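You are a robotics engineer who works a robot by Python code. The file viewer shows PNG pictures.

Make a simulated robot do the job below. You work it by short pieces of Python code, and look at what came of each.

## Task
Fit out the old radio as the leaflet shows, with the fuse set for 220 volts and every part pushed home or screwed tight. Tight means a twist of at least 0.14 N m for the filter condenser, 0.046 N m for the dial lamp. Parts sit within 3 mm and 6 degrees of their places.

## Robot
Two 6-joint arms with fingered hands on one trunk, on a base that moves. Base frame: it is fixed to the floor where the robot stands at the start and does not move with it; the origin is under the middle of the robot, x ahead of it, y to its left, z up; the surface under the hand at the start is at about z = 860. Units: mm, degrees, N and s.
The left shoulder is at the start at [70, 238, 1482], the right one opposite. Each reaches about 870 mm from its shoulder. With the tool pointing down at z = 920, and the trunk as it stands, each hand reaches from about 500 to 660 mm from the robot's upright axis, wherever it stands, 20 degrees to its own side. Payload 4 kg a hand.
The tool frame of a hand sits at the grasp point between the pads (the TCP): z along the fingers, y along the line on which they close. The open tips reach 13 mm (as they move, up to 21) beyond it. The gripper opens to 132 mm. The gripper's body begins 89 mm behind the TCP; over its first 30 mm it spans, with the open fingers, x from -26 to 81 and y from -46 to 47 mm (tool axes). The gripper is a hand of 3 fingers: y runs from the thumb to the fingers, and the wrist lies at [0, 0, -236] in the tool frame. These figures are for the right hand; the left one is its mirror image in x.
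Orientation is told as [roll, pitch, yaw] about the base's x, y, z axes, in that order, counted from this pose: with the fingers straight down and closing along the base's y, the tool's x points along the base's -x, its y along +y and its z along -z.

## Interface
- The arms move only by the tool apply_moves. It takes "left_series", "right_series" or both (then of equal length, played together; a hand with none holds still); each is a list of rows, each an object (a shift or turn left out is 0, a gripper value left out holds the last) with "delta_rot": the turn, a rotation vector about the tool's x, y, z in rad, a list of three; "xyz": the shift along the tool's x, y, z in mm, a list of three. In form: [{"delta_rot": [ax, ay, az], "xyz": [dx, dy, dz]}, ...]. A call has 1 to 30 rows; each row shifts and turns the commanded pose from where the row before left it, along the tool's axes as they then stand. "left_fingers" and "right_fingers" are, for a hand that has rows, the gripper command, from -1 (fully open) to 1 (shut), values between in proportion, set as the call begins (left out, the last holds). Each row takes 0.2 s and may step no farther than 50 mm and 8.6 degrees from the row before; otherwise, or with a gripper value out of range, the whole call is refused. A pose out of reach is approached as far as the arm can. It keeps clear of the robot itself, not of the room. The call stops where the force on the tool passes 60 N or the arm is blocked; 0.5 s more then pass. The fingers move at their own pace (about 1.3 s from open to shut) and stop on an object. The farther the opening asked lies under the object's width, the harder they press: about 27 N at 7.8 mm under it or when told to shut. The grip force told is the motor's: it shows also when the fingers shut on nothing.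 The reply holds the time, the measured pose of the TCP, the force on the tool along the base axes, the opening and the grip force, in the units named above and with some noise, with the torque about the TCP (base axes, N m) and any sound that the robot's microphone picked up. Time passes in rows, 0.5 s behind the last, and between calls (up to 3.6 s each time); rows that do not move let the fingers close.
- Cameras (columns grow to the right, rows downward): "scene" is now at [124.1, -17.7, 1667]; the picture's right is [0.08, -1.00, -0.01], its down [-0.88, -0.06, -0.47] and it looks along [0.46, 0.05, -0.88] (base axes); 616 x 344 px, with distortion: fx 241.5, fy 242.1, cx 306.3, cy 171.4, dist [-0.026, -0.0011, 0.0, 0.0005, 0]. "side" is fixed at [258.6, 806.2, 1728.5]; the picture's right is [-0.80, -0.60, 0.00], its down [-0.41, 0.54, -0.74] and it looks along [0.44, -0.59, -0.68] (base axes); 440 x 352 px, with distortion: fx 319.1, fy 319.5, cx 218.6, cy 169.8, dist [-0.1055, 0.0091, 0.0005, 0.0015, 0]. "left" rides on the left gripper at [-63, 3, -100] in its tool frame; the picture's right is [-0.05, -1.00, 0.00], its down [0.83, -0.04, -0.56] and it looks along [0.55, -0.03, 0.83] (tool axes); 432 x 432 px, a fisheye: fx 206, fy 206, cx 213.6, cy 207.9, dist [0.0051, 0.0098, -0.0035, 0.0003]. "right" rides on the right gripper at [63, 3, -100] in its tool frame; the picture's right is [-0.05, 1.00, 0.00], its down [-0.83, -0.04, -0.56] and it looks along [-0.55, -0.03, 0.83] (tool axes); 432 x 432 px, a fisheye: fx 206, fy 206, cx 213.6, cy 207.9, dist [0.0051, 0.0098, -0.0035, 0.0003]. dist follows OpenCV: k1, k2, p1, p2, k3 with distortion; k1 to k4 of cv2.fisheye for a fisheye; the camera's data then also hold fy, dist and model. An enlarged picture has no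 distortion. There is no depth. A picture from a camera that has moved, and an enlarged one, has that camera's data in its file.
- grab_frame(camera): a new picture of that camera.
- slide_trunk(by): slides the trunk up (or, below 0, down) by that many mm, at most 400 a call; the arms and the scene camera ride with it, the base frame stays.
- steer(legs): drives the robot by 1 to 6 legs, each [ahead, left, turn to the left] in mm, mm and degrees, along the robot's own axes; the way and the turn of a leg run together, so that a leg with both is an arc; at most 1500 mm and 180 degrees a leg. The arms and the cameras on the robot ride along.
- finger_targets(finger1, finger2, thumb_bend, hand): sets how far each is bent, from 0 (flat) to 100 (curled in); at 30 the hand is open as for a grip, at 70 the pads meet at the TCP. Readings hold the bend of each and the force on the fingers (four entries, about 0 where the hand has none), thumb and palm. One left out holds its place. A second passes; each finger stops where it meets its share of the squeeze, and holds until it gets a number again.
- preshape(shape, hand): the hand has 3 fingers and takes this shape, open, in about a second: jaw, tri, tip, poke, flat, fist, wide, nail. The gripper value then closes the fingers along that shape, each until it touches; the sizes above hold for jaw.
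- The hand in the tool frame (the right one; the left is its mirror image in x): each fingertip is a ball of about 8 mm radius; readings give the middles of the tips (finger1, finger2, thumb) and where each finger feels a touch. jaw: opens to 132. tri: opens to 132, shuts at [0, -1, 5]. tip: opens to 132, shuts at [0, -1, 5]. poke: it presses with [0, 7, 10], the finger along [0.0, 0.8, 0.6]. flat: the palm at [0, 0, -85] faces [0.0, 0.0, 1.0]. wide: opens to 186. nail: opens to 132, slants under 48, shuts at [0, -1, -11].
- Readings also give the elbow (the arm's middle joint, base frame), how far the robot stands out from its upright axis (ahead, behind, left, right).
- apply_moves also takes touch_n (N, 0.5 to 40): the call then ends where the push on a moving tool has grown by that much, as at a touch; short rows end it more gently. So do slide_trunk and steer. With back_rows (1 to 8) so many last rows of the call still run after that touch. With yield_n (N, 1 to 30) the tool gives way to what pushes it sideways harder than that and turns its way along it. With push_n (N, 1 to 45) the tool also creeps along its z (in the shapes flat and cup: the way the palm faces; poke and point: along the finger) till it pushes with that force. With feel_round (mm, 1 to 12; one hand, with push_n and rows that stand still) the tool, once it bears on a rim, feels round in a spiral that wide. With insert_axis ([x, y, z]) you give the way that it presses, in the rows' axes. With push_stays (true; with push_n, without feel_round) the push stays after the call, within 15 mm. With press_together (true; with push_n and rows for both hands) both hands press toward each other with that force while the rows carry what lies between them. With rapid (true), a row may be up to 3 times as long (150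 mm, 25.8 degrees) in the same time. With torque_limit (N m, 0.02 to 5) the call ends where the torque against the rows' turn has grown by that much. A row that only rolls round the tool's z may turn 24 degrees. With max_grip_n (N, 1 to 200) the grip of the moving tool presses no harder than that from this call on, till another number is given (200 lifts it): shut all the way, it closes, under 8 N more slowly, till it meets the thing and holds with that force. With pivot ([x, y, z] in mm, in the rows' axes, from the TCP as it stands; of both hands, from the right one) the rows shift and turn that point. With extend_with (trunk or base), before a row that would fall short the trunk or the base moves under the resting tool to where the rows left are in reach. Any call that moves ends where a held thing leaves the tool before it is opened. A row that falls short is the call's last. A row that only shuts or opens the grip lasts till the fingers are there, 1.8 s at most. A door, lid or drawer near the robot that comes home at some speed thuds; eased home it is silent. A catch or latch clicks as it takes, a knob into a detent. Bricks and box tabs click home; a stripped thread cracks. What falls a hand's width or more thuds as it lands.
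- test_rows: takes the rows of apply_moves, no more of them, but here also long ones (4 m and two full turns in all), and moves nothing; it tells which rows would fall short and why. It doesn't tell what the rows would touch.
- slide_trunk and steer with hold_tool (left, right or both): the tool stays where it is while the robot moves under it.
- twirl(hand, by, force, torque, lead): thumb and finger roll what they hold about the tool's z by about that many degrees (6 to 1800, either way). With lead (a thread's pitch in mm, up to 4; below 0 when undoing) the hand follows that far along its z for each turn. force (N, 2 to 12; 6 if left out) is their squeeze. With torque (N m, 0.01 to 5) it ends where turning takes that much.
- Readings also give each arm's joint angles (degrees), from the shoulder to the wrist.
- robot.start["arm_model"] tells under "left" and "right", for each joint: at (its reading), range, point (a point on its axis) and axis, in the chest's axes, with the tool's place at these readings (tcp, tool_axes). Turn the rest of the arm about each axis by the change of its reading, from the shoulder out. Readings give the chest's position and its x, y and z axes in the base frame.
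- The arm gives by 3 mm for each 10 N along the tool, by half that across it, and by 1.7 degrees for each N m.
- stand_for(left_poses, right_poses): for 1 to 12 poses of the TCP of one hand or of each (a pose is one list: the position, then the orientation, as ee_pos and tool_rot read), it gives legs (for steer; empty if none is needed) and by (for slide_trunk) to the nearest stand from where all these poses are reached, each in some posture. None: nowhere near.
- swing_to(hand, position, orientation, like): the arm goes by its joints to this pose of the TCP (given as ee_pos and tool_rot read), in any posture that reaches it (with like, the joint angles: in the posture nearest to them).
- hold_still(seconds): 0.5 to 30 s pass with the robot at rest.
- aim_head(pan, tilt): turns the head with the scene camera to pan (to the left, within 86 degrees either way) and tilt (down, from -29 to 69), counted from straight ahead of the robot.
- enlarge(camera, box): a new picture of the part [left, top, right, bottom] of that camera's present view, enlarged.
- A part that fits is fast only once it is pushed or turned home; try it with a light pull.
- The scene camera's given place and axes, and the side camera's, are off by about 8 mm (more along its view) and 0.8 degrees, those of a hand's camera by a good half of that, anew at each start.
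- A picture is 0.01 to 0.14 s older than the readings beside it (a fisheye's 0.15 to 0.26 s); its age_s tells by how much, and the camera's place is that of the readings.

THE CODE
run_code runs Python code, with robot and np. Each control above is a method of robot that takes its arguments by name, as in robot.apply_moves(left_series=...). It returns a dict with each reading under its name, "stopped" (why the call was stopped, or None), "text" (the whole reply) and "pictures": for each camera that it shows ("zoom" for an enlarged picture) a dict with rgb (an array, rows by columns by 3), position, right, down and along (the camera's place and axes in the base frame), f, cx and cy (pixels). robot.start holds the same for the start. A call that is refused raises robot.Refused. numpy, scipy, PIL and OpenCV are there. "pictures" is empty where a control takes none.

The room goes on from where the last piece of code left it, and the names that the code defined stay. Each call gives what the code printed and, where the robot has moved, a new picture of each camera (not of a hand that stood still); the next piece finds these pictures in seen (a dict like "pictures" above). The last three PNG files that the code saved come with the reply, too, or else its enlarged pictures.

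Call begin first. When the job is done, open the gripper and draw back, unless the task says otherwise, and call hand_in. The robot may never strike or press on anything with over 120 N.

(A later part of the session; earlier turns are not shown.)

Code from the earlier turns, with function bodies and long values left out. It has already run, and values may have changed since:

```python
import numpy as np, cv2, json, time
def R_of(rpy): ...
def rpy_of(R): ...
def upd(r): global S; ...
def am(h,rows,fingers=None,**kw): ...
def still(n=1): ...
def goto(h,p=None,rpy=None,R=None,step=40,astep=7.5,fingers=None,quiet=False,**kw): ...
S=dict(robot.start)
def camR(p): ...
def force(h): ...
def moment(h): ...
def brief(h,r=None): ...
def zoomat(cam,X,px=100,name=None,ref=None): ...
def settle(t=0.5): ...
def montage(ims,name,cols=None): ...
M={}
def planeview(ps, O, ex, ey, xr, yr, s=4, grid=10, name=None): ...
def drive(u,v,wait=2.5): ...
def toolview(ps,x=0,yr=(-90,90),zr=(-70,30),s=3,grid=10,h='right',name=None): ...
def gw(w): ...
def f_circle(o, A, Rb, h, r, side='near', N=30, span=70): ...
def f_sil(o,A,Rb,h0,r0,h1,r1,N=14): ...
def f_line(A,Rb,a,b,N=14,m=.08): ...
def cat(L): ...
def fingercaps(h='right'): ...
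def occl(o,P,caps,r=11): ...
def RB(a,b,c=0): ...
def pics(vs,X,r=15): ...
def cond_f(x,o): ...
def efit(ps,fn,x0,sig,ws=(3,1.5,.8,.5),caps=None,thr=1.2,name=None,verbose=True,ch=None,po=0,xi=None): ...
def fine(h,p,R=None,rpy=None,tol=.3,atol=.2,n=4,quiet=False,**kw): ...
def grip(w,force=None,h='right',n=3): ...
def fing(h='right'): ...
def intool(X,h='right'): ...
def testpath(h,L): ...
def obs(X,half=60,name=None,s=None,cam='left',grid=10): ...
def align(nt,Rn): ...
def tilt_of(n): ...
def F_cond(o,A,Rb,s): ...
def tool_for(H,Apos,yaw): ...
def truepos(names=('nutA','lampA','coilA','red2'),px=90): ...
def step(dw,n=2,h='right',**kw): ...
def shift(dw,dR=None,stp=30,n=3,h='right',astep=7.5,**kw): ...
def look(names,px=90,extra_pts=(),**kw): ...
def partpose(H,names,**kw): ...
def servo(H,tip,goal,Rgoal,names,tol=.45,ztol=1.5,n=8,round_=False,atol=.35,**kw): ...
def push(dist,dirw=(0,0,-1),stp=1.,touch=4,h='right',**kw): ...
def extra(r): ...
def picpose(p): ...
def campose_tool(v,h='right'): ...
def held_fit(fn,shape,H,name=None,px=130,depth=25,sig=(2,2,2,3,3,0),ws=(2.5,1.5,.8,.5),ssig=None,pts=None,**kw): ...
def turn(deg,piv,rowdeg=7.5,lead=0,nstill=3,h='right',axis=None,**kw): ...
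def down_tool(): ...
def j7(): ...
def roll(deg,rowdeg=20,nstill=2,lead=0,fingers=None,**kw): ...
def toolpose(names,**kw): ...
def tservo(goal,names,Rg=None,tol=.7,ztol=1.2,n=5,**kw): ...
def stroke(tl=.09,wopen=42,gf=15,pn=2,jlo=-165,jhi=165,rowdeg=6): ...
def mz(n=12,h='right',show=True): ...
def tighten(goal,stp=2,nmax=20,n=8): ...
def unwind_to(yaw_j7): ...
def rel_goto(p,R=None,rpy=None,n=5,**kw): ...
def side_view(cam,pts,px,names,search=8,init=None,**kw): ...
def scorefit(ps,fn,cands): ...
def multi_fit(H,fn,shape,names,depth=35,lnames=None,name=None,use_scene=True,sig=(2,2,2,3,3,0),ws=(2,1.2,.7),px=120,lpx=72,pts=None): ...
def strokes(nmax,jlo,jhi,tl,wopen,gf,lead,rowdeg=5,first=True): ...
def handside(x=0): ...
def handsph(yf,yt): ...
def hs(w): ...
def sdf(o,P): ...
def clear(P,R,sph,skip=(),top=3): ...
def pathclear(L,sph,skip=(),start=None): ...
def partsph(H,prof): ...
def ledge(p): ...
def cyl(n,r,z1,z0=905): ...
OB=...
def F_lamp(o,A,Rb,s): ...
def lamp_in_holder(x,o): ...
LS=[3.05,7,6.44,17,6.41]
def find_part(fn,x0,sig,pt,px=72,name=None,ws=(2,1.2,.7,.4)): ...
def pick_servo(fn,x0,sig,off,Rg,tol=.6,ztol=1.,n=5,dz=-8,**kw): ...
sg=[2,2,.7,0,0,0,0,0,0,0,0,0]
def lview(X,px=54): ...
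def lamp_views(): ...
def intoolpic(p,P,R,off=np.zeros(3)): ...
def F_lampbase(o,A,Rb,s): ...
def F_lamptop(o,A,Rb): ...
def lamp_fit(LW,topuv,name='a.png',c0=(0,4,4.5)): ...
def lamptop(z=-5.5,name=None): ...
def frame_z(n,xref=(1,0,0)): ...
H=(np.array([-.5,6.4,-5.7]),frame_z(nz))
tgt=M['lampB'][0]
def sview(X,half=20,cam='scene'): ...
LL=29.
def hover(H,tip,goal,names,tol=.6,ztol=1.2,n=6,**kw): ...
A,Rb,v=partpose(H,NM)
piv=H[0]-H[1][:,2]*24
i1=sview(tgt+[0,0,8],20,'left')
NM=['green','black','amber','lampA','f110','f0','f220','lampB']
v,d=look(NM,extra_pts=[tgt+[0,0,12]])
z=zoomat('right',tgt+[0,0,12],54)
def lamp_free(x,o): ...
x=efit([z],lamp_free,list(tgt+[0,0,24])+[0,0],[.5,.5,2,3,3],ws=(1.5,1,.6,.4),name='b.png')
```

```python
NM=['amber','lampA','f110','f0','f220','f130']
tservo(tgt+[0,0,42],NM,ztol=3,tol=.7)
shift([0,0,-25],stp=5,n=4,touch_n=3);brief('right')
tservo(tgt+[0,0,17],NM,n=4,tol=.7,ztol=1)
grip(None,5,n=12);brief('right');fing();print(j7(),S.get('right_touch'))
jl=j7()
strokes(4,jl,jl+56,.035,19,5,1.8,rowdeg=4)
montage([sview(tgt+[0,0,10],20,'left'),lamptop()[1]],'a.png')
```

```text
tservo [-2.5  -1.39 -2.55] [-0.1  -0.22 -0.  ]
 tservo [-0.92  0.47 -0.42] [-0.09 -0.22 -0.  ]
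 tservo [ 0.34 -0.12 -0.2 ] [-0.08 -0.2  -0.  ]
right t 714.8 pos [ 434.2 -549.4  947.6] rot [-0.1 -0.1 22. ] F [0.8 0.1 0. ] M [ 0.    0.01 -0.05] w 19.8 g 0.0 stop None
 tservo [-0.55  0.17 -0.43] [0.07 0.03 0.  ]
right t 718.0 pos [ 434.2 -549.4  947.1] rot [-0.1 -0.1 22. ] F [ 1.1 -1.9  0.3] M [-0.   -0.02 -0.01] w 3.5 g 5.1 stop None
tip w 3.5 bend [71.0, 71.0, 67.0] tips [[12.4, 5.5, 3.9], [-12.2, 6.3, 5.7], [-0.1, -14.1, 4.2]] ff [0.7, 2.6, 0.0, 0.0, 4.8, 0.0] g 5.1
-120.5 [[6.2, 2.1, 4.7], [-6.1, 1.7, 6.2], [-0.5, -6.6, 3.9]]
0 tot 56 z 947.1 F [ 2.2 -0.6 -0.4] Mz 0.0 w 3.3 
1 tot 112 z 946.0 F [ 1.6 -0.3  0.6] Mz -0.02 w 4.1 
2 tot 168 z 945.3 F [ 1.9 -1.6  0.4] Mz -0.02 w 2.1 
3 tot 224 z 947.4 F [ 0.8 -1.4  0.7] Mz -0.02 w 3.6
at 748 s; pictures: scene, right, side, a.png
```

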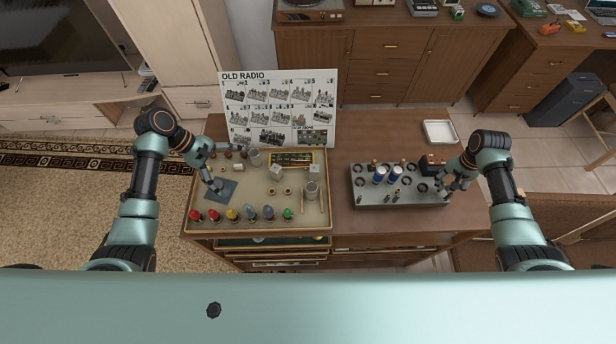

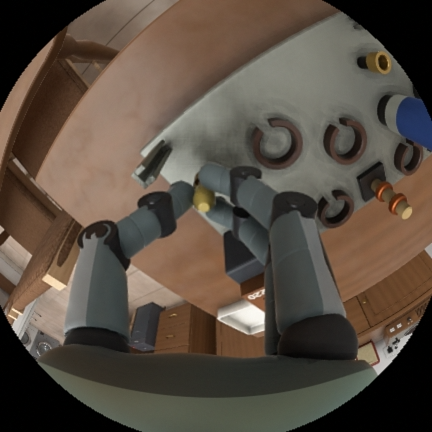

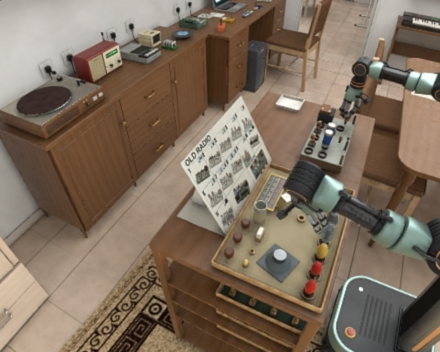

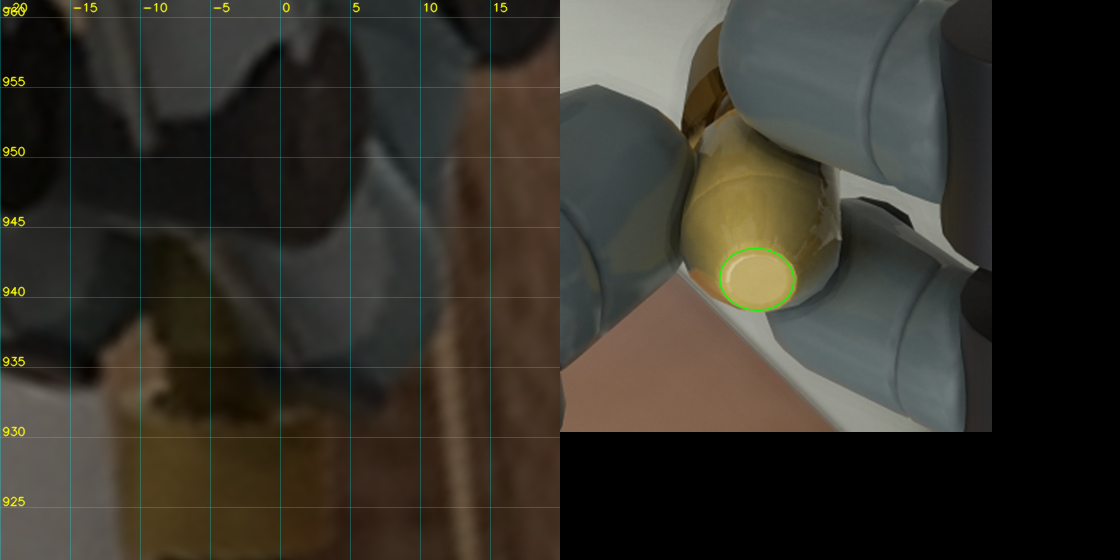

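```python
def lamp_height(tgt,names,z0,name=None):
    v,d=look(names,verbose=False)
    z=zoomat('right',tgt+[0,0,12],54);z['position']=v[0]['position'];z['right'],z['down'],z['along']=camR(v[0])
    def g(x,o):
        I=np.eye(3);A=x[:3];return cat([f_circle(o,A,I,0,3.0,'all',N=24),f_circle(o,A,I,-6.3,6.4,'far',N=14,span=60)])
    c=scorefit([z],g,[tgt+[0,0,h] for h in np.arange(z0-3,z0+1.5,.2)])
    x=efit([z],g,c,[.1,.1,2],ws=(.6,.4),name=name,verbose=False);P,R=picpose(v[0])
    print('lamp top',(x-tgt).round(2),'tcp',(P-tgt).round(2));return (x-tgt)[2]
grip(19,n=3);roll(jl-j7(),touch_n=4);settle(.5)
zt=lamp_height(tgt,NM,24,'b.png');i1=sview(tgt+[0,0,10],20,'left')
res=strokes(6,jl,jl+56,.035,19,5,1.8,rowdeg=4,first=False)
if res is None:
    grip(19,n=3);roll(jl-j7(),touch_n=4);settle(.5);zt=lamp_height(tgt,NM,zt-1,'c.png')
montage([i1,sview(tgt+[0,0,10],20,'left')],'a.png')
```

```text
lamp top [-0.03  0.11 24.02] tcp [ 0.08 -0.1  18.18]
<string>:4: RuntimeWarning: invalid value encountered in scalar divide
Traceback (most recent call last):
  File "code79", line 12, in <module>
    res=strokes(6,jl,jl+56,.035,19,5,1.8,rowdeg=4,first=False)
  File "code59", line 7, in strokes
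    r=roll(jlo-j7(),touch_n=4,nstill=1)
ZeroDivisionError: float division by zero
at 752 s; pictures: scene, right, side, b.png
```

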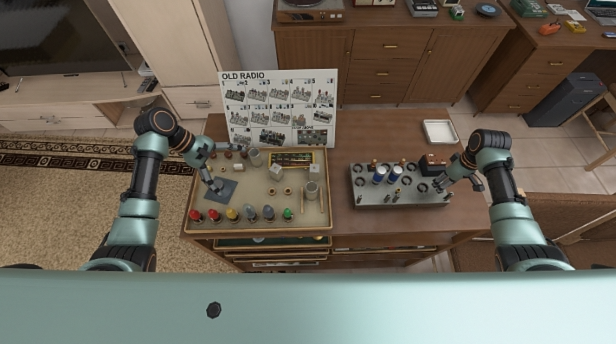

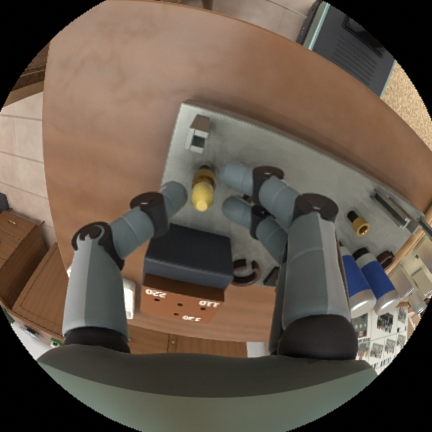

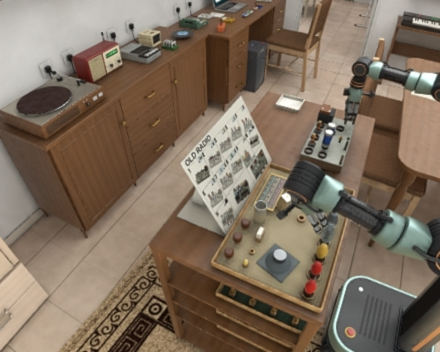

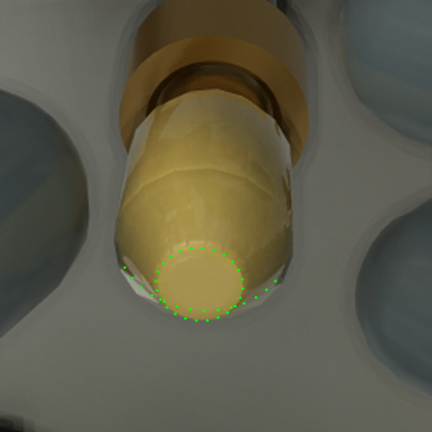

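```python
def roll(deg,rowdeg=20,nstill=2,lead=0,fingers=None,**kw):
    n=max(1,int(np.ceil(abs(deg)/rowdeg)));rows=[{'delta_rot':[0,0,np.radians(deg)/n],'xyz':[0,0,lead*deg/360/n]}]*n
    while len(rows)>30:
        r=am('right',rows[:30],fingers,**kw);rows=rows[30:]
        if r['stopped']: return r
    return am('right',rows+still(min(nstill,30-len(rows))),fingers,**kw)
def lamp_height(tgt,names,z0,name=None):
    v,d=look(names,verbose=False)
    z=zoomat('right',tgt+[0,0,12],54);z['position']=v[0]['position'];z['right'],z['down'],z['along']=camR(v[0])
    def g(x,o): return f_circle(o,x[:3],np.eye(3),0,2.95,'far',N=24,span=75)
    c=scorefit([z],g,[tgt+[0,0,h] for h in np.arange(z0-3,z0+1.5,.2)])
    x=efit([z],g,c,[.05,.05,2],ws=(.6,.4),name=name,verbose=False);P,R=picpose(v[0])
    print('lamp top',(x-tgt).round(2),'tcp',(P-tgt).round(2));return (x-tgt)[2]
zt=lamp_height(tgt,NM,24)
res=strokes(6,jl,jl+56,.035,19,5,1.8,rowdeg=4,first=False)
if res is None:
    grip(19,n=3);roll(jl-j7(),touch_n=4);settle(.5);zt=lamp_height(tgt,NM,zt-1,'c.png')
montage([i1,sview(tgt+[0,0,10],20,'left')],'a.png')
```

```text
lamp top [-0.02  0.06 24.01] tcp [ 0.03 -0.09 18.17]
0 tot 56 z 946.4 F [ 2.1 -0.8  0. ] Mz -0.01 w 3.4 
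1 tot 111 z 946.1 F [ 0.7 -1.1  0.1] Mz 0.05 w 2.9 
2 tot 167 z 946.1 F [ 2.8 -1.2  0.3] Mz -0.01 w 2.8 
3 tot 222 z 947.4 F [ 1.3 -1.   0.8] Mz 0.0 w 2.8 
4 tot 277 z 945.8 F [ 2.2 -0.8  0.1] Mz 0.02 w 2.2 
5 tot 333 z 946.8 F [ 0.6  1.1 -0.3] Mz -0.01 w 2.8 
lamp top [-0.01  0.05 22.52] tcp [-0.1  -0.39 17.54]
at 806 s; pictures: scene, side, c.png, a.png
```

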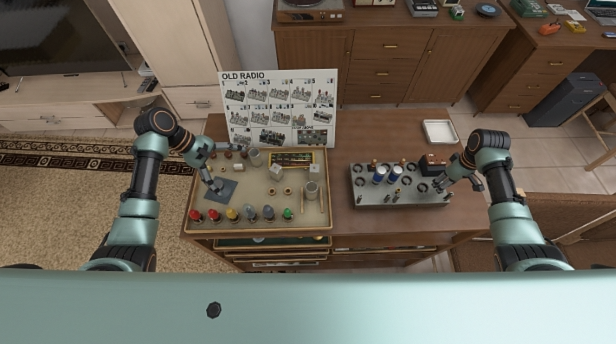

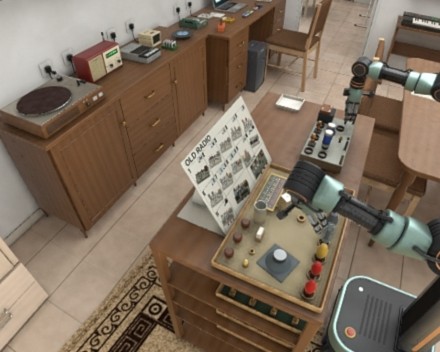

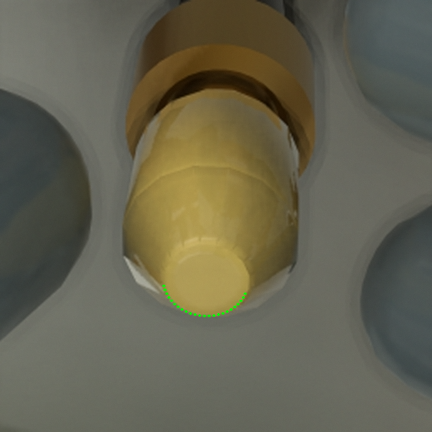

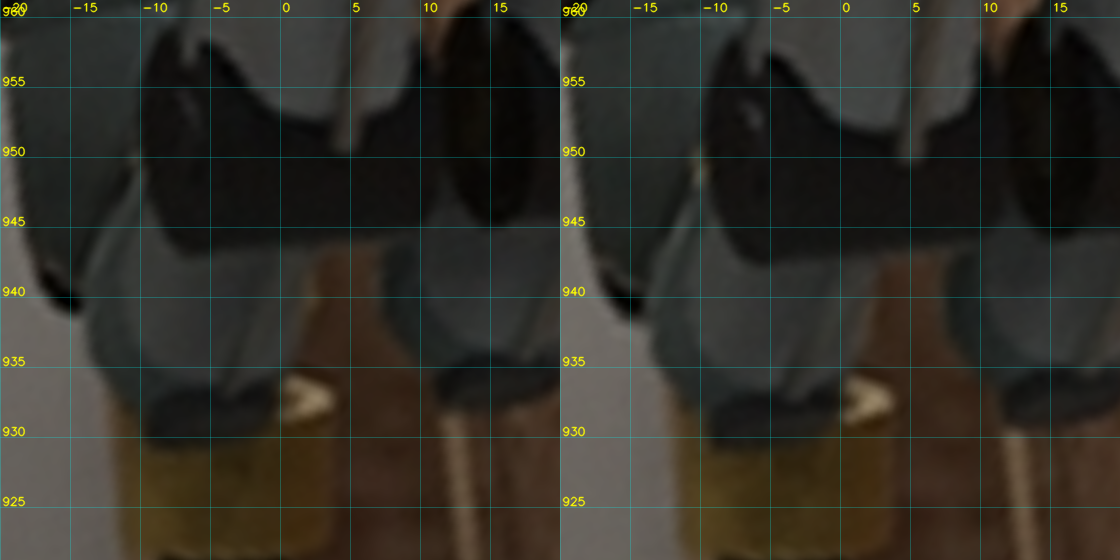

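```python
for k in range(5):
    res=strokes(2,jl,jl+56,.035,19,5,1.8,rowdeg=4,first=False)
    if res: break
    grip(19,n=3);roll(jl-j7(),touch_n=4);settle(.5);z0=zt;zt=lamp_height(tgt,NM,zt-.3,'c.png')
    if z0-zt<.2: break
if res: mz(12);fing()
montage([sview(tgt+[0,0,10],20,'left')],'a.png')
```

```text
0 tot 56 z 947.0 F [ 1.4 -0.3 -0.2] Mz 0.04 w 2.5 
1 tot 112 z 946.7 F [ 2.2 -1.2  0.4] Mz 0.02 w 2.5 
lamp top [-0.02  0.07 21.97] tcp [ 0.11 -0.1  17.56]
0 tot 56 z 946.9 F [ 1.3 -1.5 -0.8] Mz 0.02 w 2.0 
1 tot 111 z 945.8 F [-0.8 -0.8  1.1] Mz 0.02 w 2.3 
lamp top [-0.02  0.07 21.35] tcp [-0.4  -0.13 17.03]
0 tot 56 z 946.9 F [ 1.4 -1.9  0.1] Mz -0.02 w 2.9 
1 tot 112 z 946.1 F [-1.7 -1.9  1.5] Mz 0.03 w 2.0 
lamp top [-0.01  0.03 20.99] tcp [ 0.31 -0.03 17.28]
0 tot 56 z 946.4 F [ 2.8 -1.7  1.5] Mz 0.02 w 2.9 
1 tot 112 z 946.1 F [ 0.  -1.3  0.9] Mz 0.05 w 2.4 
lamp top [-0.02  0.07 20.32] tcp [-0.   -0.22 17.24]
0 tot 56 z 947.0 F [ 0.2 -0.7  0.3] Mz 0.01 w 3.6 
1 tot 112 z 946.2 F [ 0.5 -0.5  0.2] Mz 0.01 w 3.6 
lamp top [-0.01  0.05 20.27] tcp [ 0.18  0.21 17.81]
at 906 s; pictures: scene, side, c.png, a.png
```

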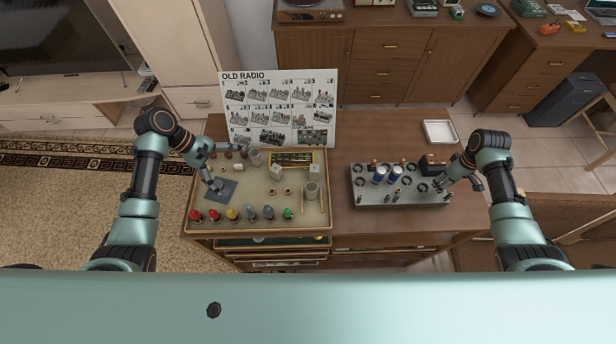

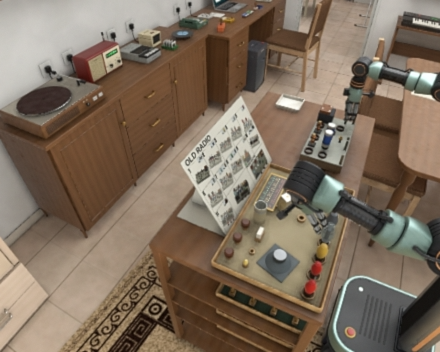

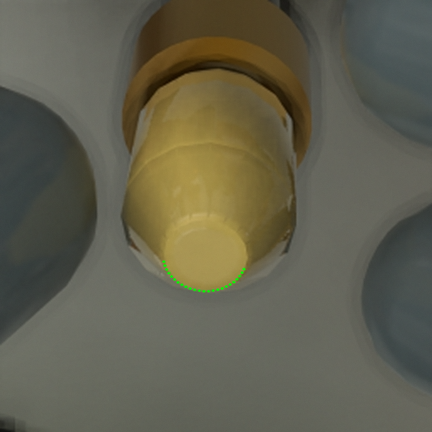

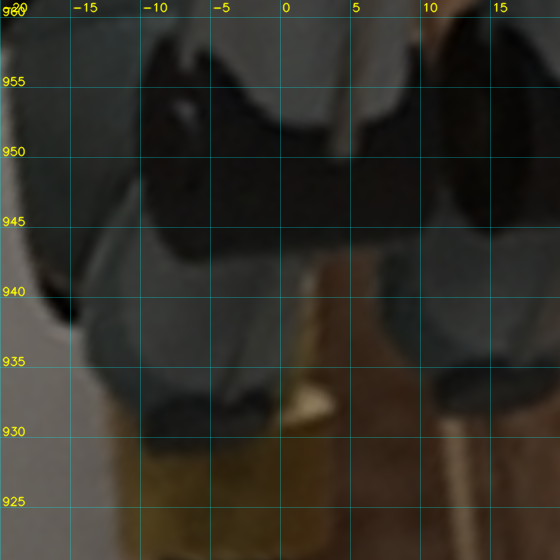

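```python
def mz(n=12,h='right',show=True):
    L=[];F=[]
    for i in range(n):
        upd(robot.hold_still(seconds=.5));L.append(moment(h));F.append(force(h))
    L=np.array(L)
    if show: print(' Mz %.3f +- %.3f'%(L[:,2].mean(),L[:,2].std()/np.sqrt(n)),'F',np.mean(F,0).round(1),'j7',j7(),'ff',S['right_finger forces'],'tips y',[t[1] for t in S['right_fingertips']])
    return L[:,2].mean()
tservo(tgt+[0,0,15],NM,n=4,tol=.7,ztol=.8)
m0=mz(40)
grip(None,10,n=14);fing();print(S.get('right_touch'));mz(20)
for k in range(4):
    r=roll(4,rowdeg=1.5);m=mz(25)
    if m-m0>.065: break
lamptop(name='a.png');
```

```text
tservo [-0.18 -0.2  -2.81] [-0.07  0.02  0.  ]
 tservo [ 0.42  0.44 -0.53] [-0.05  0.02  0.  ]
 Mz -0.002 +- 0.003 F [ 0.1  0.  -0.2] j7 -120.4 ff [0.0, 0.0, 0.0, 0.1, 0.0, 0.1] tips y [16.5, 17.8, -18.8]
tip w 4.4 bend [72.0, 70.0, 67.0] tips [[12.4, 4.2, 4.2], [-11.9, 6.7, 5.0], [-0.1, -13.7, 3.3]] ff [1.1, 3.8, 0.1, 0.0, 6.0, 0.0] g 6.7
[[5.6, 2.2, 3.7], [-5.9, 3.5, 5.0], [-0.8, -7.1, 4.1]]
 Mz -0.005 +- 0.005 F [ 1.  -1.2 -0.2] j7 -120.4 ff [1.0, 3.8, 0.0, 0.1, 6.1, 0.0] tips y [4.2, 6.7, -13.7]
 Mz 0.030 +- 0.004 F [ 2.1 -1.3  0.5] j7 -116.6 ff [2.2, 4.9, 0.0, 0.0, 8.3, 0.1] tips y [3.6, 5.7, -12.8]
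 Mz 0.030 +- 0.004 F [ 1.9 -2.5  0.1] j7 -112.9 ff [3.0, 4.4, 0.0, 0.1, 8.4, 0.1] tips y [3.6, 5.7, -12.8]
 Mz 0.037 +- 0.003 F [ 2.1 -1.5  1.2] j7 -108.8 ff [3.2, 5.0, 0.0, 0.0, 8.4, 0.1] tips y [3.6, 5.7, -12.8]
 Mz 0.052 +- 0.004 F [ 2.4 -1.8  0.7] j7 -104.9 ff [4.2, 4.9, 0.0, 0.0, 8.6, 0.0] tips y [1.9, 5.7, -12.8]
at 997 s; pictures: scene, right, side, a.png
```

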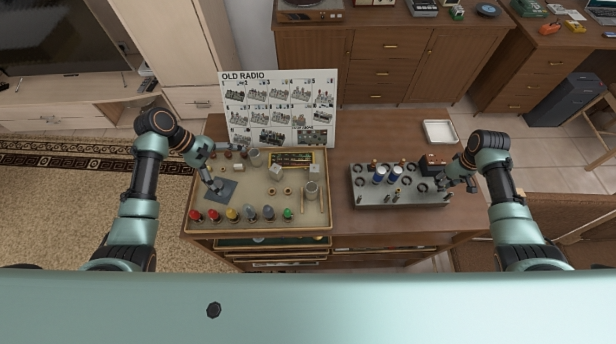

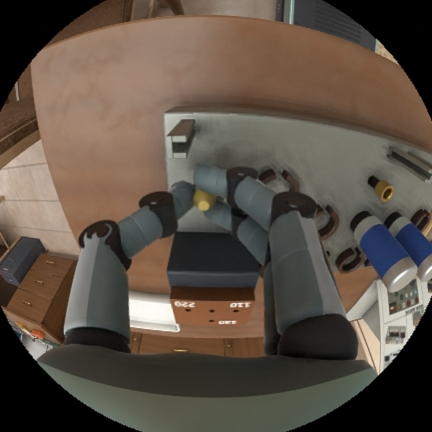

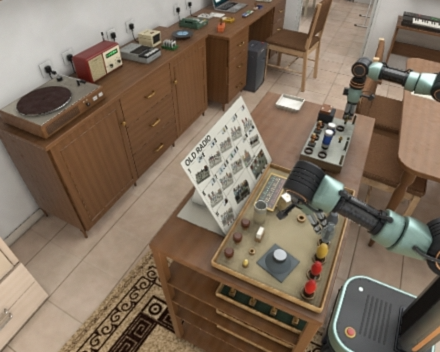

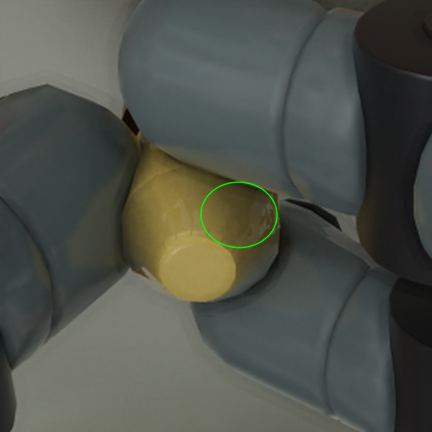

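```python
for k in range(6):
    r=roll(3,rowdeg=1.5);extra(r) if 'crack' in r['text'] or 'sound' in r['text'] else None;m=mz(30)
    if m-m0>.068: break
fing()
```

```text
Mz 0.035 +- 0.004 F [ 2.4 -1.4 -0. ] j7 -101.7 ff [4.9, 5.4, 0.0, 0.0, 7.8, 0.0] tips y [1.9, 5.7, -12.7]
 Mz 0.053 +- 0.004 F [ 2.1 -3.   1. ] j7 -98.8 ff [5.1, 5.2, 0.0, 0.1, 8.7, 0.0] tips y [1.8, 5.7, -12.7]
 Mz 0.046 +- 0.004 F [ 2.1 -1.9  0.7] j7 -95.9 ff [5.6, 6.2, 0.0, 0.1, 7.9, 0.0] tips y [1.8, 5.7, -12.7]
 Mz 0.042 +- 0.003 F [ 1.6 -1.7  1.2] j7 -93.1 ff [5.2, 6.1, 0.1, 0.0, 8.0, 0.1] tips y [2.7, 5.7, -12.4]
 Mz 0.058 +- 0.003 F [ 2.2 -3.   1.2] j7 -89.9 ff [4.6, 5.4, 0.0, 0.0, 8.6, 0.1] tips y [1.1, 7.1, -12.4]
 Mz 0.060 +- 0.003 F [ 2.1 -3.1  1.3] j7 -86.7 ff [4.5, 6.0, 0.0, 0.1, 8.6, 0.0] tips y [0.6, 7.1, -12.0]
tip w 3.4 bend [73.0, 70.0, 67.0] tips [[12.3, 0.6, 2.5], [-12.5, 7.1, 5.0], [0.4, -12.0, 3.9]] ff [4.5, 6.0, 0.0, 0.1, 8.6, 0.0] g 9.9
at 1094 s; pictures: scene, right, side
```

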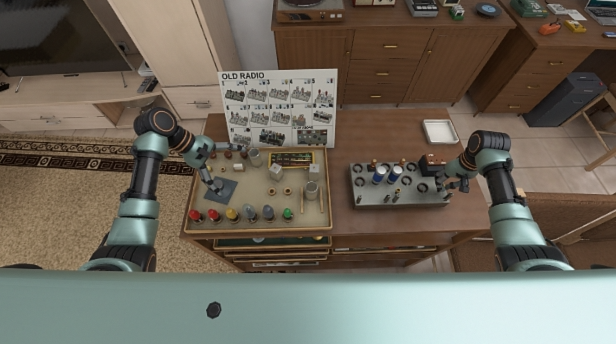

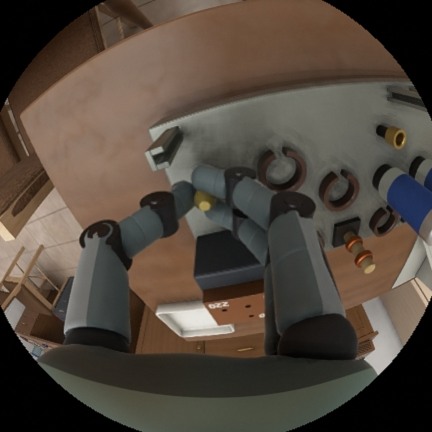

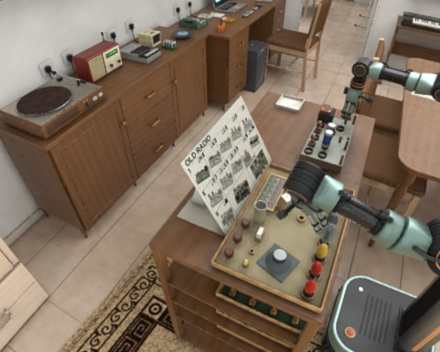

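```python
grip(19,n=4);roll(jl+10-j7(),touch_n=4);settle(.5);zt=lamp_height(tgt,NM,20.3)
tservo(tgt+[0,0,15],NM,n=4,tol=.6,ztol=.9)
grip(None,15,n=20);fing();mz(15)
for k in range(7):
    r=roll(3,rowdeg=1.5);extra(r) if 'crack' in r['text'] or 'sound' in r['text'] else None;m=mz(30)
    if m-m0>.07: break
fing();lamptop(name='a.png');
```

```text
lamp top [-0.01  0.1  20.05] tcp [-0.76 -0.95 14.47]
 tservo [0.76 0.95 0.54] [0.04 0.05 0.  ]
 tservo [0.72 0.99 0.53] [0.03 0.05 0.  ]
 tservo [ 0.37 -1.35 -0.2 ] [0.06 0.06 0.  ]
 tservo [-0.18 -0.48  0.09] [0.03 0.07 0.  ]
tip w 4.1 bend [72.0, 71.0, 67.0] tips [[11.9, 2.8, 3.8], [-12.1, 5.2, 4.0], [-0.2, -12.5, 3.7]] ff [4.8, 7.4, 0.1, 0.0, 13.2, 0.1] g 15.0
 Mz 0.013 +- 0.005 F [ 0.8 -3.2 -0. ] j7 -110.7 ff [4.9, 7.4, 0.0, 0.1, 13.0, 0.1] tips y [3.0, 5.2, -12.5]
 Mz 0.034 +- 0.003 F [ 1.4 -3.1 -0.2] j7 -107.7 ff [5.3, 8.2, 0.0, 0.0, 12.9, 0.1] tips y [3.4, 4.6, -12.8]
 Mz 0.046 +- 0.004 F [-0.3 -2.8  0.2] j7 -104.8 ff [8.0, 7.9, 0.1, 0.0, 12.0, 0.0] tips y [3.4, 4.8, -11.5]
 Mz 0.056 +- 0.003 F [-0.2 -2.9  0. ] j7 -102.1 ff [9.2, 8.6, 0.0, 0.1, 12.8, 0.1] tips y [3.4, 4.8, -11.8]
 Mz 0.080 +- 0.003 F [-0.1 -2.7 -0.2] j7 -98.6 ff [10.2, 8.9, 0.0, 0.1, 12.8, 0.0] tips y [2.1, 4.8, -11.8]
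tip w 4.1 bend [73.0, 71.0, 67.0] tips [[12.4, 2.1, 3.9], [-11.5, 4.8, 3.7], [0.9, -11.8, 3.9]] ff [10.2, 8.9, 0.0, 0.1, 12.8, 0.0] g 15.3
at 1179 s; pictures: scene, right, side, a.png
```

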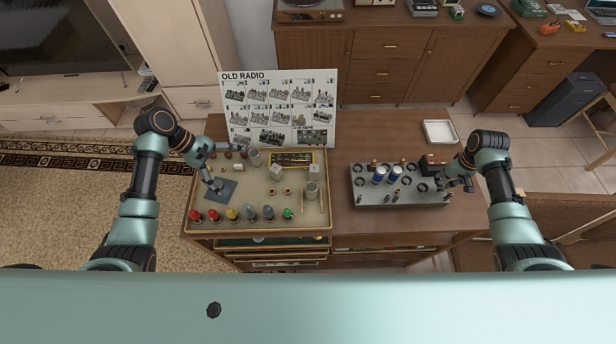

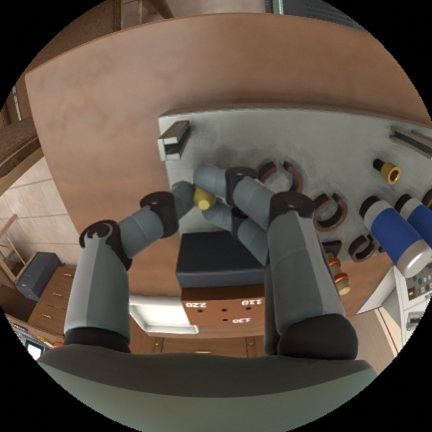

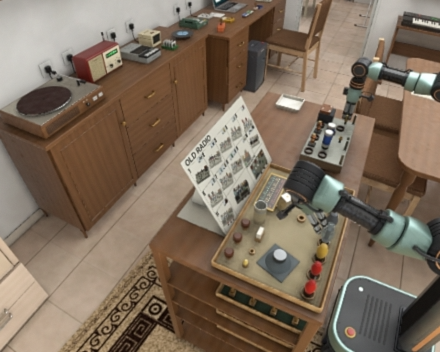

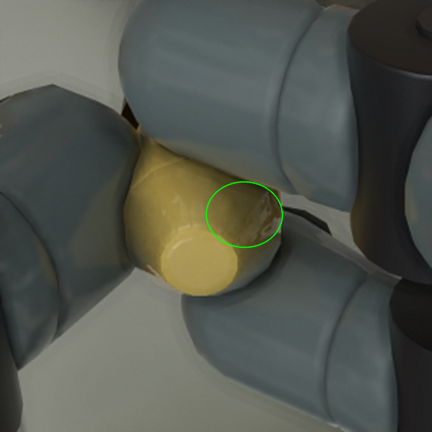

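```python
grip(22,n=4);shift([0,0,30],stp=8,n=1,touch_n=4)
OB['lampB']=cyl('lampB',7.8,951.5);del OB['t_lamp1']
goto('right',[445,-540,1030],quiet=True);goto('right',[505,-380,1065],[0,0,0],quiet=True)
drive(-20,560)
g=[544.5,284.3,889.7];print(clear(g,[0,0,0],hs(24),skip=['t_lamp2']),testpath('right',[([535,284,1000],[0,0,0]),(g,[0,0,0])]))
goto('right',[535,284,1000],[0,0,0],quiet=True);grip(24,n=2)
rel_goto([544.5,284.3,915],rpy=[0,0,0],stp=20)
x=pick_servo(lamp_in_holder,[544.5,287.3,894.7,0,0]+LS+[8.94,18.8],sg,[0,2.7,-19],R_of([0,0,0]),ztol=3,name='a.png',ws=(2.5,1.5,.8,.4))
```

```text
base [-14.48 554.7   -0.5 ]
[('t_lh2', 6.9), ('rimL', 7.4), ('tray', 8.7)] every row is in reach
right t 1195.9 pos [545.4 283.8 917.2] rot [0.  0.  0.1] F [-0.5 -0.6  0.1] M [ 0.    0.01 -0.02] w 24.7 g 0.1 stop None
   | right_mean force: [0.49, 0.15, -0.16]
efit [543.1  288.6  895.24   0.     0.     3.05   7.     6.44  17.     6.41   8.94  18.8 ] sd [0.12 0.03 0.3 ] n 51 inl 0.96 
 pick err [-1.2   1.69 -3.91] [-0.2  0.1 -0.2]
efit [544.29 288.12 896.17   0.     0.     3.05   7.     6.44  17.     6.41   8.94  18.8 ] sd [0.11 0.02 0.25] n 64 inl 0.97 
 pick err [-0.27 -0.33 -0.21] [-0.2  0.1 -0.2]
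at 1197 s; pictures: scene, right, left, side, a.png
```

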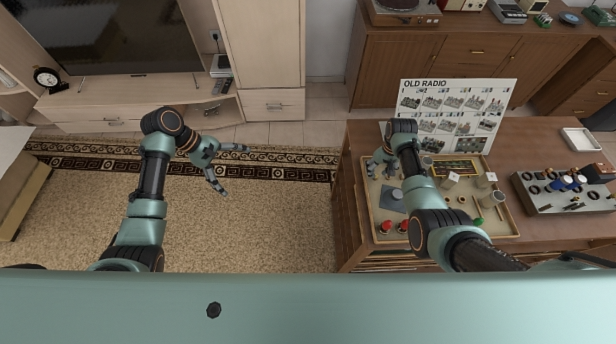

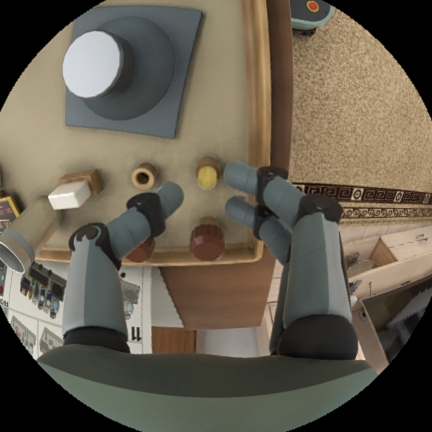

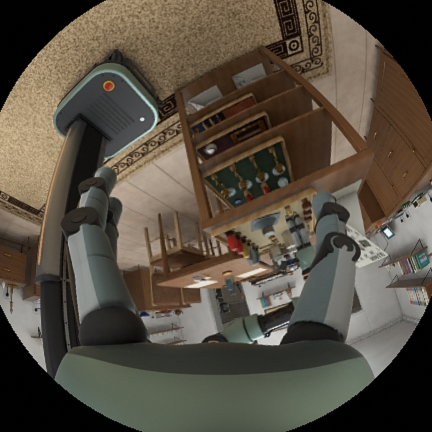

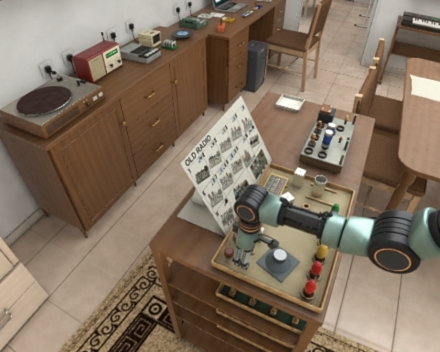

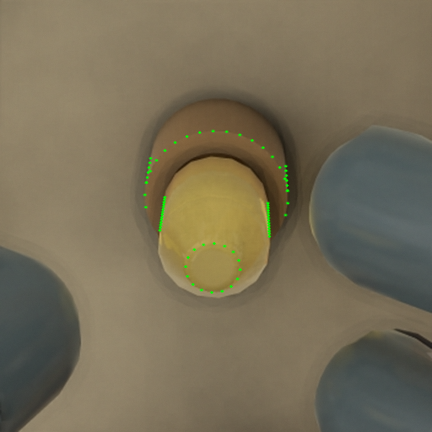

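```python
shift([0,0,-24],stp=6,n=4,touch_n=3);brief('right')
x=pick_servo(lamp_in_holder,list(x),sg,[-0.3,3.0,5.5],R_of([0,0,0]),ztol=1.1,tol=.6,name='b.png',n=6)
r=grip(None,4,n=18);brief('right');fing();print(S.get('right_touch'))
r=am('right',[{'xyz':[0,0,-3]}]*7+still(2));brief('right');extra(r);fing()
goto('right',[540,285,980],quiet=True)
goto('right',[490,300,1000],[0,0,0],quiet=True);settle(1.5)
LW=[lamp_views()]
goto('right',[490,300,1000],[0,0,-90],quiet=True);settle(1.5);LW.append(lamp_views());fing()
goto('right',[490,300,1000],[0,0,-180],quiet=True);settle(1.5);LW.append(lamp_views());fing()
def pv(w,k): return planeview(w['l'],w['P']+w['R'][:,1]*(0 if k else 4),w['R'][:,k],-w['R'][:,2],(-20,20),(-30,12),10,5)
montage([pv(LW[0],0),pv(LW[1],1),pv(LW[2],0),planeview(LW[2]['z'],LW[2]['P']+LW[2]['R'][:,2]*-5.5,LW[2]['R'][:,1],LW[2]['R'][:,0],(-10,15),(-12,14),16,2)],'a.png')
```

```text
right t 1199.1 pos [543.1 285.3 888.7] rot [0.  0.  0.1] F [ 0.3  0.5 -0.3] M [-0.01  0.02  0.  ] w 24.7 g 0.0 stop None
efit [543.65 287.99 894.71   0.     0.     3.05   7.     6.44  17.     6.41   8.94  18.8 ] sd [0.11 0.02 0.21] n 66 inl 0.92 
 pick err [-0.47  0.02  0.11] [-0.2  0.  -0.2]
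right t 1203.7 pos [543.  285.5 888.8] rot [0.  0.  0.1] F [0.4 0.6 0.3] M [ 0.01 -0.05  0.  ] w 2.4 g 3.1 stop None
tip w 2.4 bend [70.0, 70.0, 69.0] tips [[12.5, 9.2, 5.6], [-12.2, 7.5, 6.4], [0.5, -11.6, 3.4]] ff [1.0, 2.4, 0.0, 0.0, 3.2, 0.0] g 3.1
[[4.9, 5.8, 4.3], [-5.5, 4.8, 7.5], [-0.5, -4.1, 5.3]]
right t 1205.6 pos [543.7 285.5 910. ] rot [-0.3  0.1 -0.3] F [-0.6  0.9  0. ] M [ 0.01 -0.03  0.02] w 2.5 g 3.2 stop None
   | right_mean force: [-0.7, -0.09, -0.37]
tip w 2.5 bend [69.0, 70.0, 69.0] tips [[12.5, 9.2, 5.6], [-12.2, 7.5, 6.4], [0.2, -10.8, 3.7]] ff [1.2, 2.1, 0.0, 0.0, 3.0, 0.0] g 3.2
tip w 3.1 bend [70.0, 70.0, 68.0] tips [[12.5, 9.2, 5.6], [-11.8, 8.1, 6.2], [-0.4, -11.9, 3.1]] ff [1.5, 2.1, 0.1, 0.0, 2.7, 0.0] g 3.0
tip w 3.1 bend [70.0, 70.0, 68.0] tips [[12.5, 9.2, 5.6], [-11.8, 8.1, 6.2], [-0.4, -11.9, 3.1]] ff [1.5, 2.1, 0.0, 0.0, 2.6, 0.0] g 3.3
at 1218 s; pictures: scene, right, side, b.png, a.png
```

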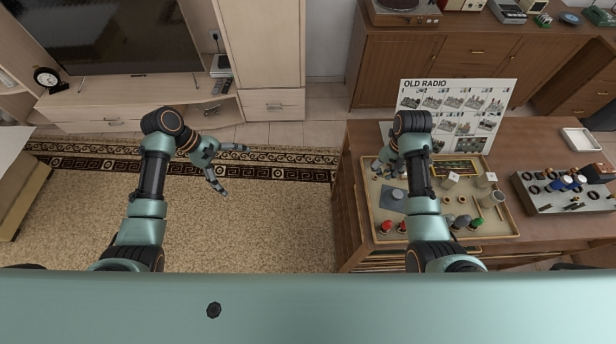

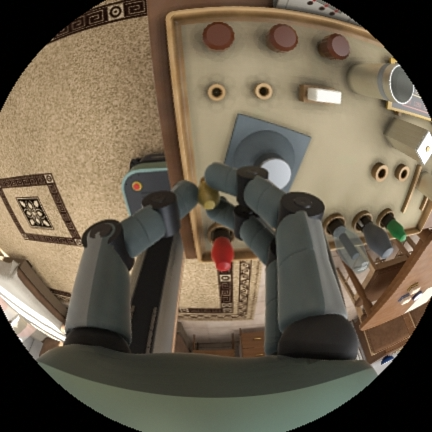

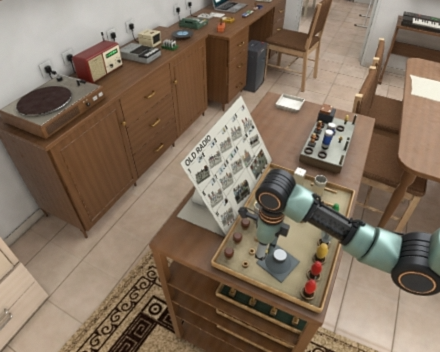

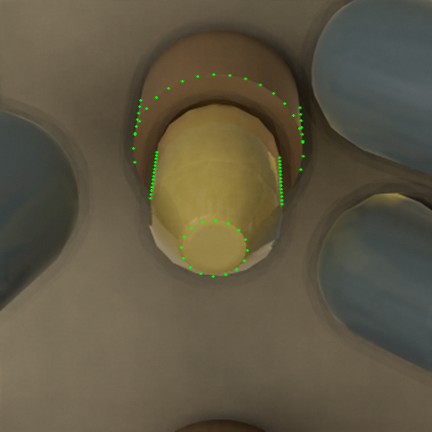

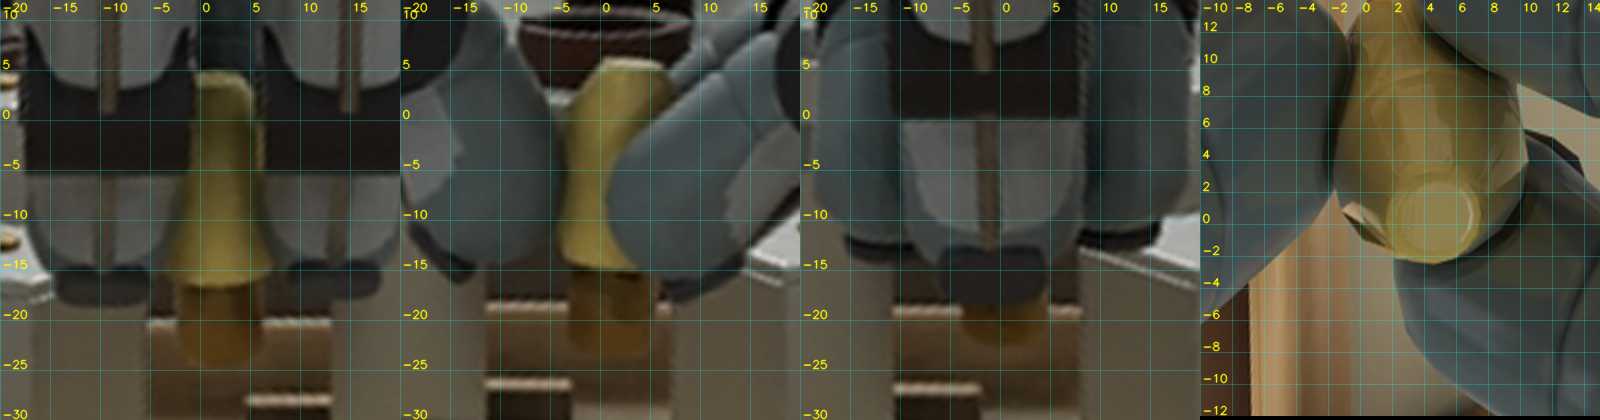

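```python
H=(np.array([.3,4.5,-5.5]),frame_z(np.array([.3,4.5,-5.5])-[.7,2.3,23.4]));LL=29.
tgt=M['lampA'][0]
for y in(-152,-157,-162,-200,-205,-210):
    p,Rg=tool_for(H,tgt+[0,0,LL-3.5],y);print(y,clear(p,Rg,handsph(9,12),skip=['lampA']),clear(p,Rg,hs(18),skip=['lampA'],top=2))
goto('right',[500,220,1060],[0,0,-160],quiet=True)
drive(-45,-63);brief('right');fing()
p,Rg=tool_for(H,tgt+[0,0,LL+8],-160)
L=[([p[0]+20,p[1],1035],Rg),([p[0],p[1],1010],Rg),(p,Rg)]
print(p,rpy_of(Rg),testpath('right',L),pathclear(L,handsph(9,12),skip=['lampA']))
```

```text
-152 [('post3', 4.8), ('condB', 10.0), ('post2', 10.9)] [('post3', 3.7), ('post2', 7.1)]
-157 [('post3', 6.7), ('condB', 11.4), ('post2', 11.6)] [('post3', 6.1), ('post2', 8.1)]
-162 [('post3', 8.7), ('condB', 12.5), ('post2', 12.8)] [('post3', 8.5), ('post2', 9.7)]
-200 [('condA', 6.8), ('post3', 6.9), ('condB', 14.4)] [('condA', 4.4), ('post3', 11.3)]
-205 [('condA', 4.6), ('post3', 6.1), ('condB', 11.7)] [('condA', 1.9), ('post3', 9.7)]
-210 [('condA', 3.2), ('post3', 5.5), ('condB', 8.6)] [('condA', 0.4), ('post3', 8.1)]
base [-38.72 -55.49   0.2 ]
right t 1226.6 pos [ 478.  -381.8 1062.2] rot [  -0.3    0.2 -159.4] F [0.5 0.3 0.6] M [-0.04 -0.04 -0.01] w 3.1 g 2.7 stop None
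tip w 3.1 bend [70.0, 70.0, 68.0] tips [[12.5, 9.2, 5.6], [-11.8, 8.1, 6.2], [-0.4, -11.9, 3.1]] ff [1.6, 2.1, 0.1, 0.1, 2.6, 0.1] g 2.7
[ 426.61 -396.68  962.21] [   4.35   -0.79 -160.03] every row is in reach [('post3', 10.5), ('condB', 12.1), ('post2', 19.3)]
at 1227 s; pictures: scene, right, left, side
```

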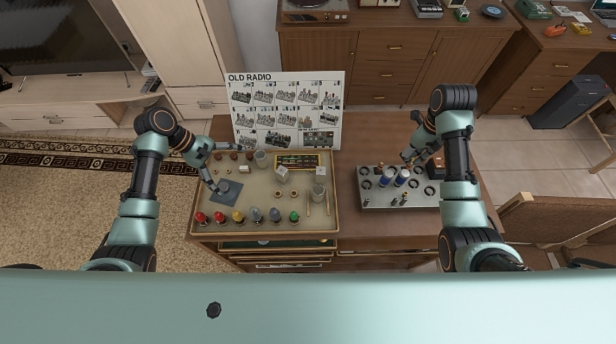

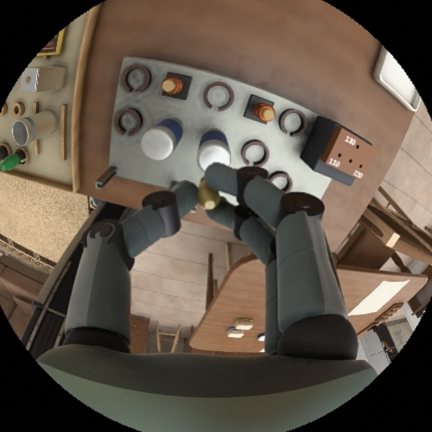

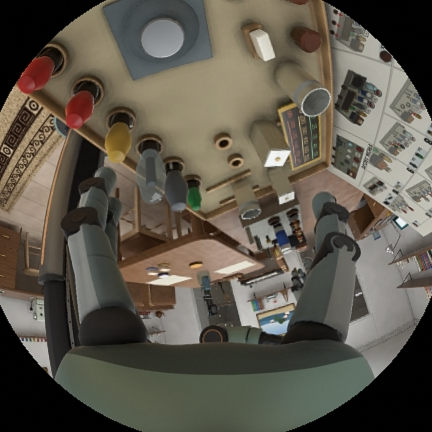

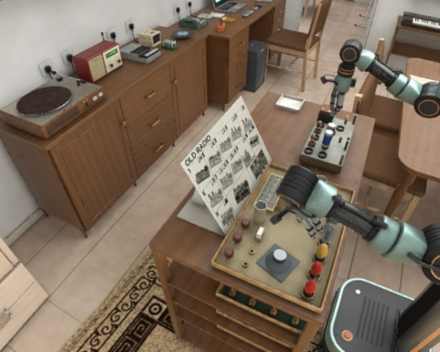

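```python
for q,Q in L[:2]: goto('right',q,R=Q,quiet=True)
rel_goto(p,Rg,stp=10,touch_n=4);settle(1)
NM=['black','amber','green','coilB','red2','blue','coilA']
A,Rb,v=partpose(H,NM);print('tip',A+Rb@[0,0,-LL]-tgt,Rb[:2,2]*57.3)
hover(H,[0,0,-LL],tgt+[0,0,3.5],NM)
montage([sview(tgt+[0,0,8],20,'left'),zoomat('scene',tgt+[0,0,8],60),lamptop()[1]],'a.png')
```

```text
right t 1232.0 pos [ 427.4 -395.7  960.3] rot [   4.2   -0.6 -159.9] F [-0.5  0.2 -0.3] M [ 0.    0.   -0.03] w 3.1 g 3.1 stop None
   | right_mean force: [-0.02, 0.05, -0.21]
locate d [-0.18 -0.8   0.91] rot [ 0.03 -0.04  0.07] {'black': 0.85, 'amber': 0.96, 'green': 0.81, 'coilB': 0.9, 'red2': 0.88, 'blue': 0.52}
tip [0.27 2.12 7.92] [-0.11 -0.16]
 hover err [-0.27 -2.12 -4.42] tilt [-0.11 -0.15]
 hover err [-0.39 -0.01 -0.61] tilt [-0.11 -0.2 ]
at 1235 s; pictures: scene, right, side, a.png
```

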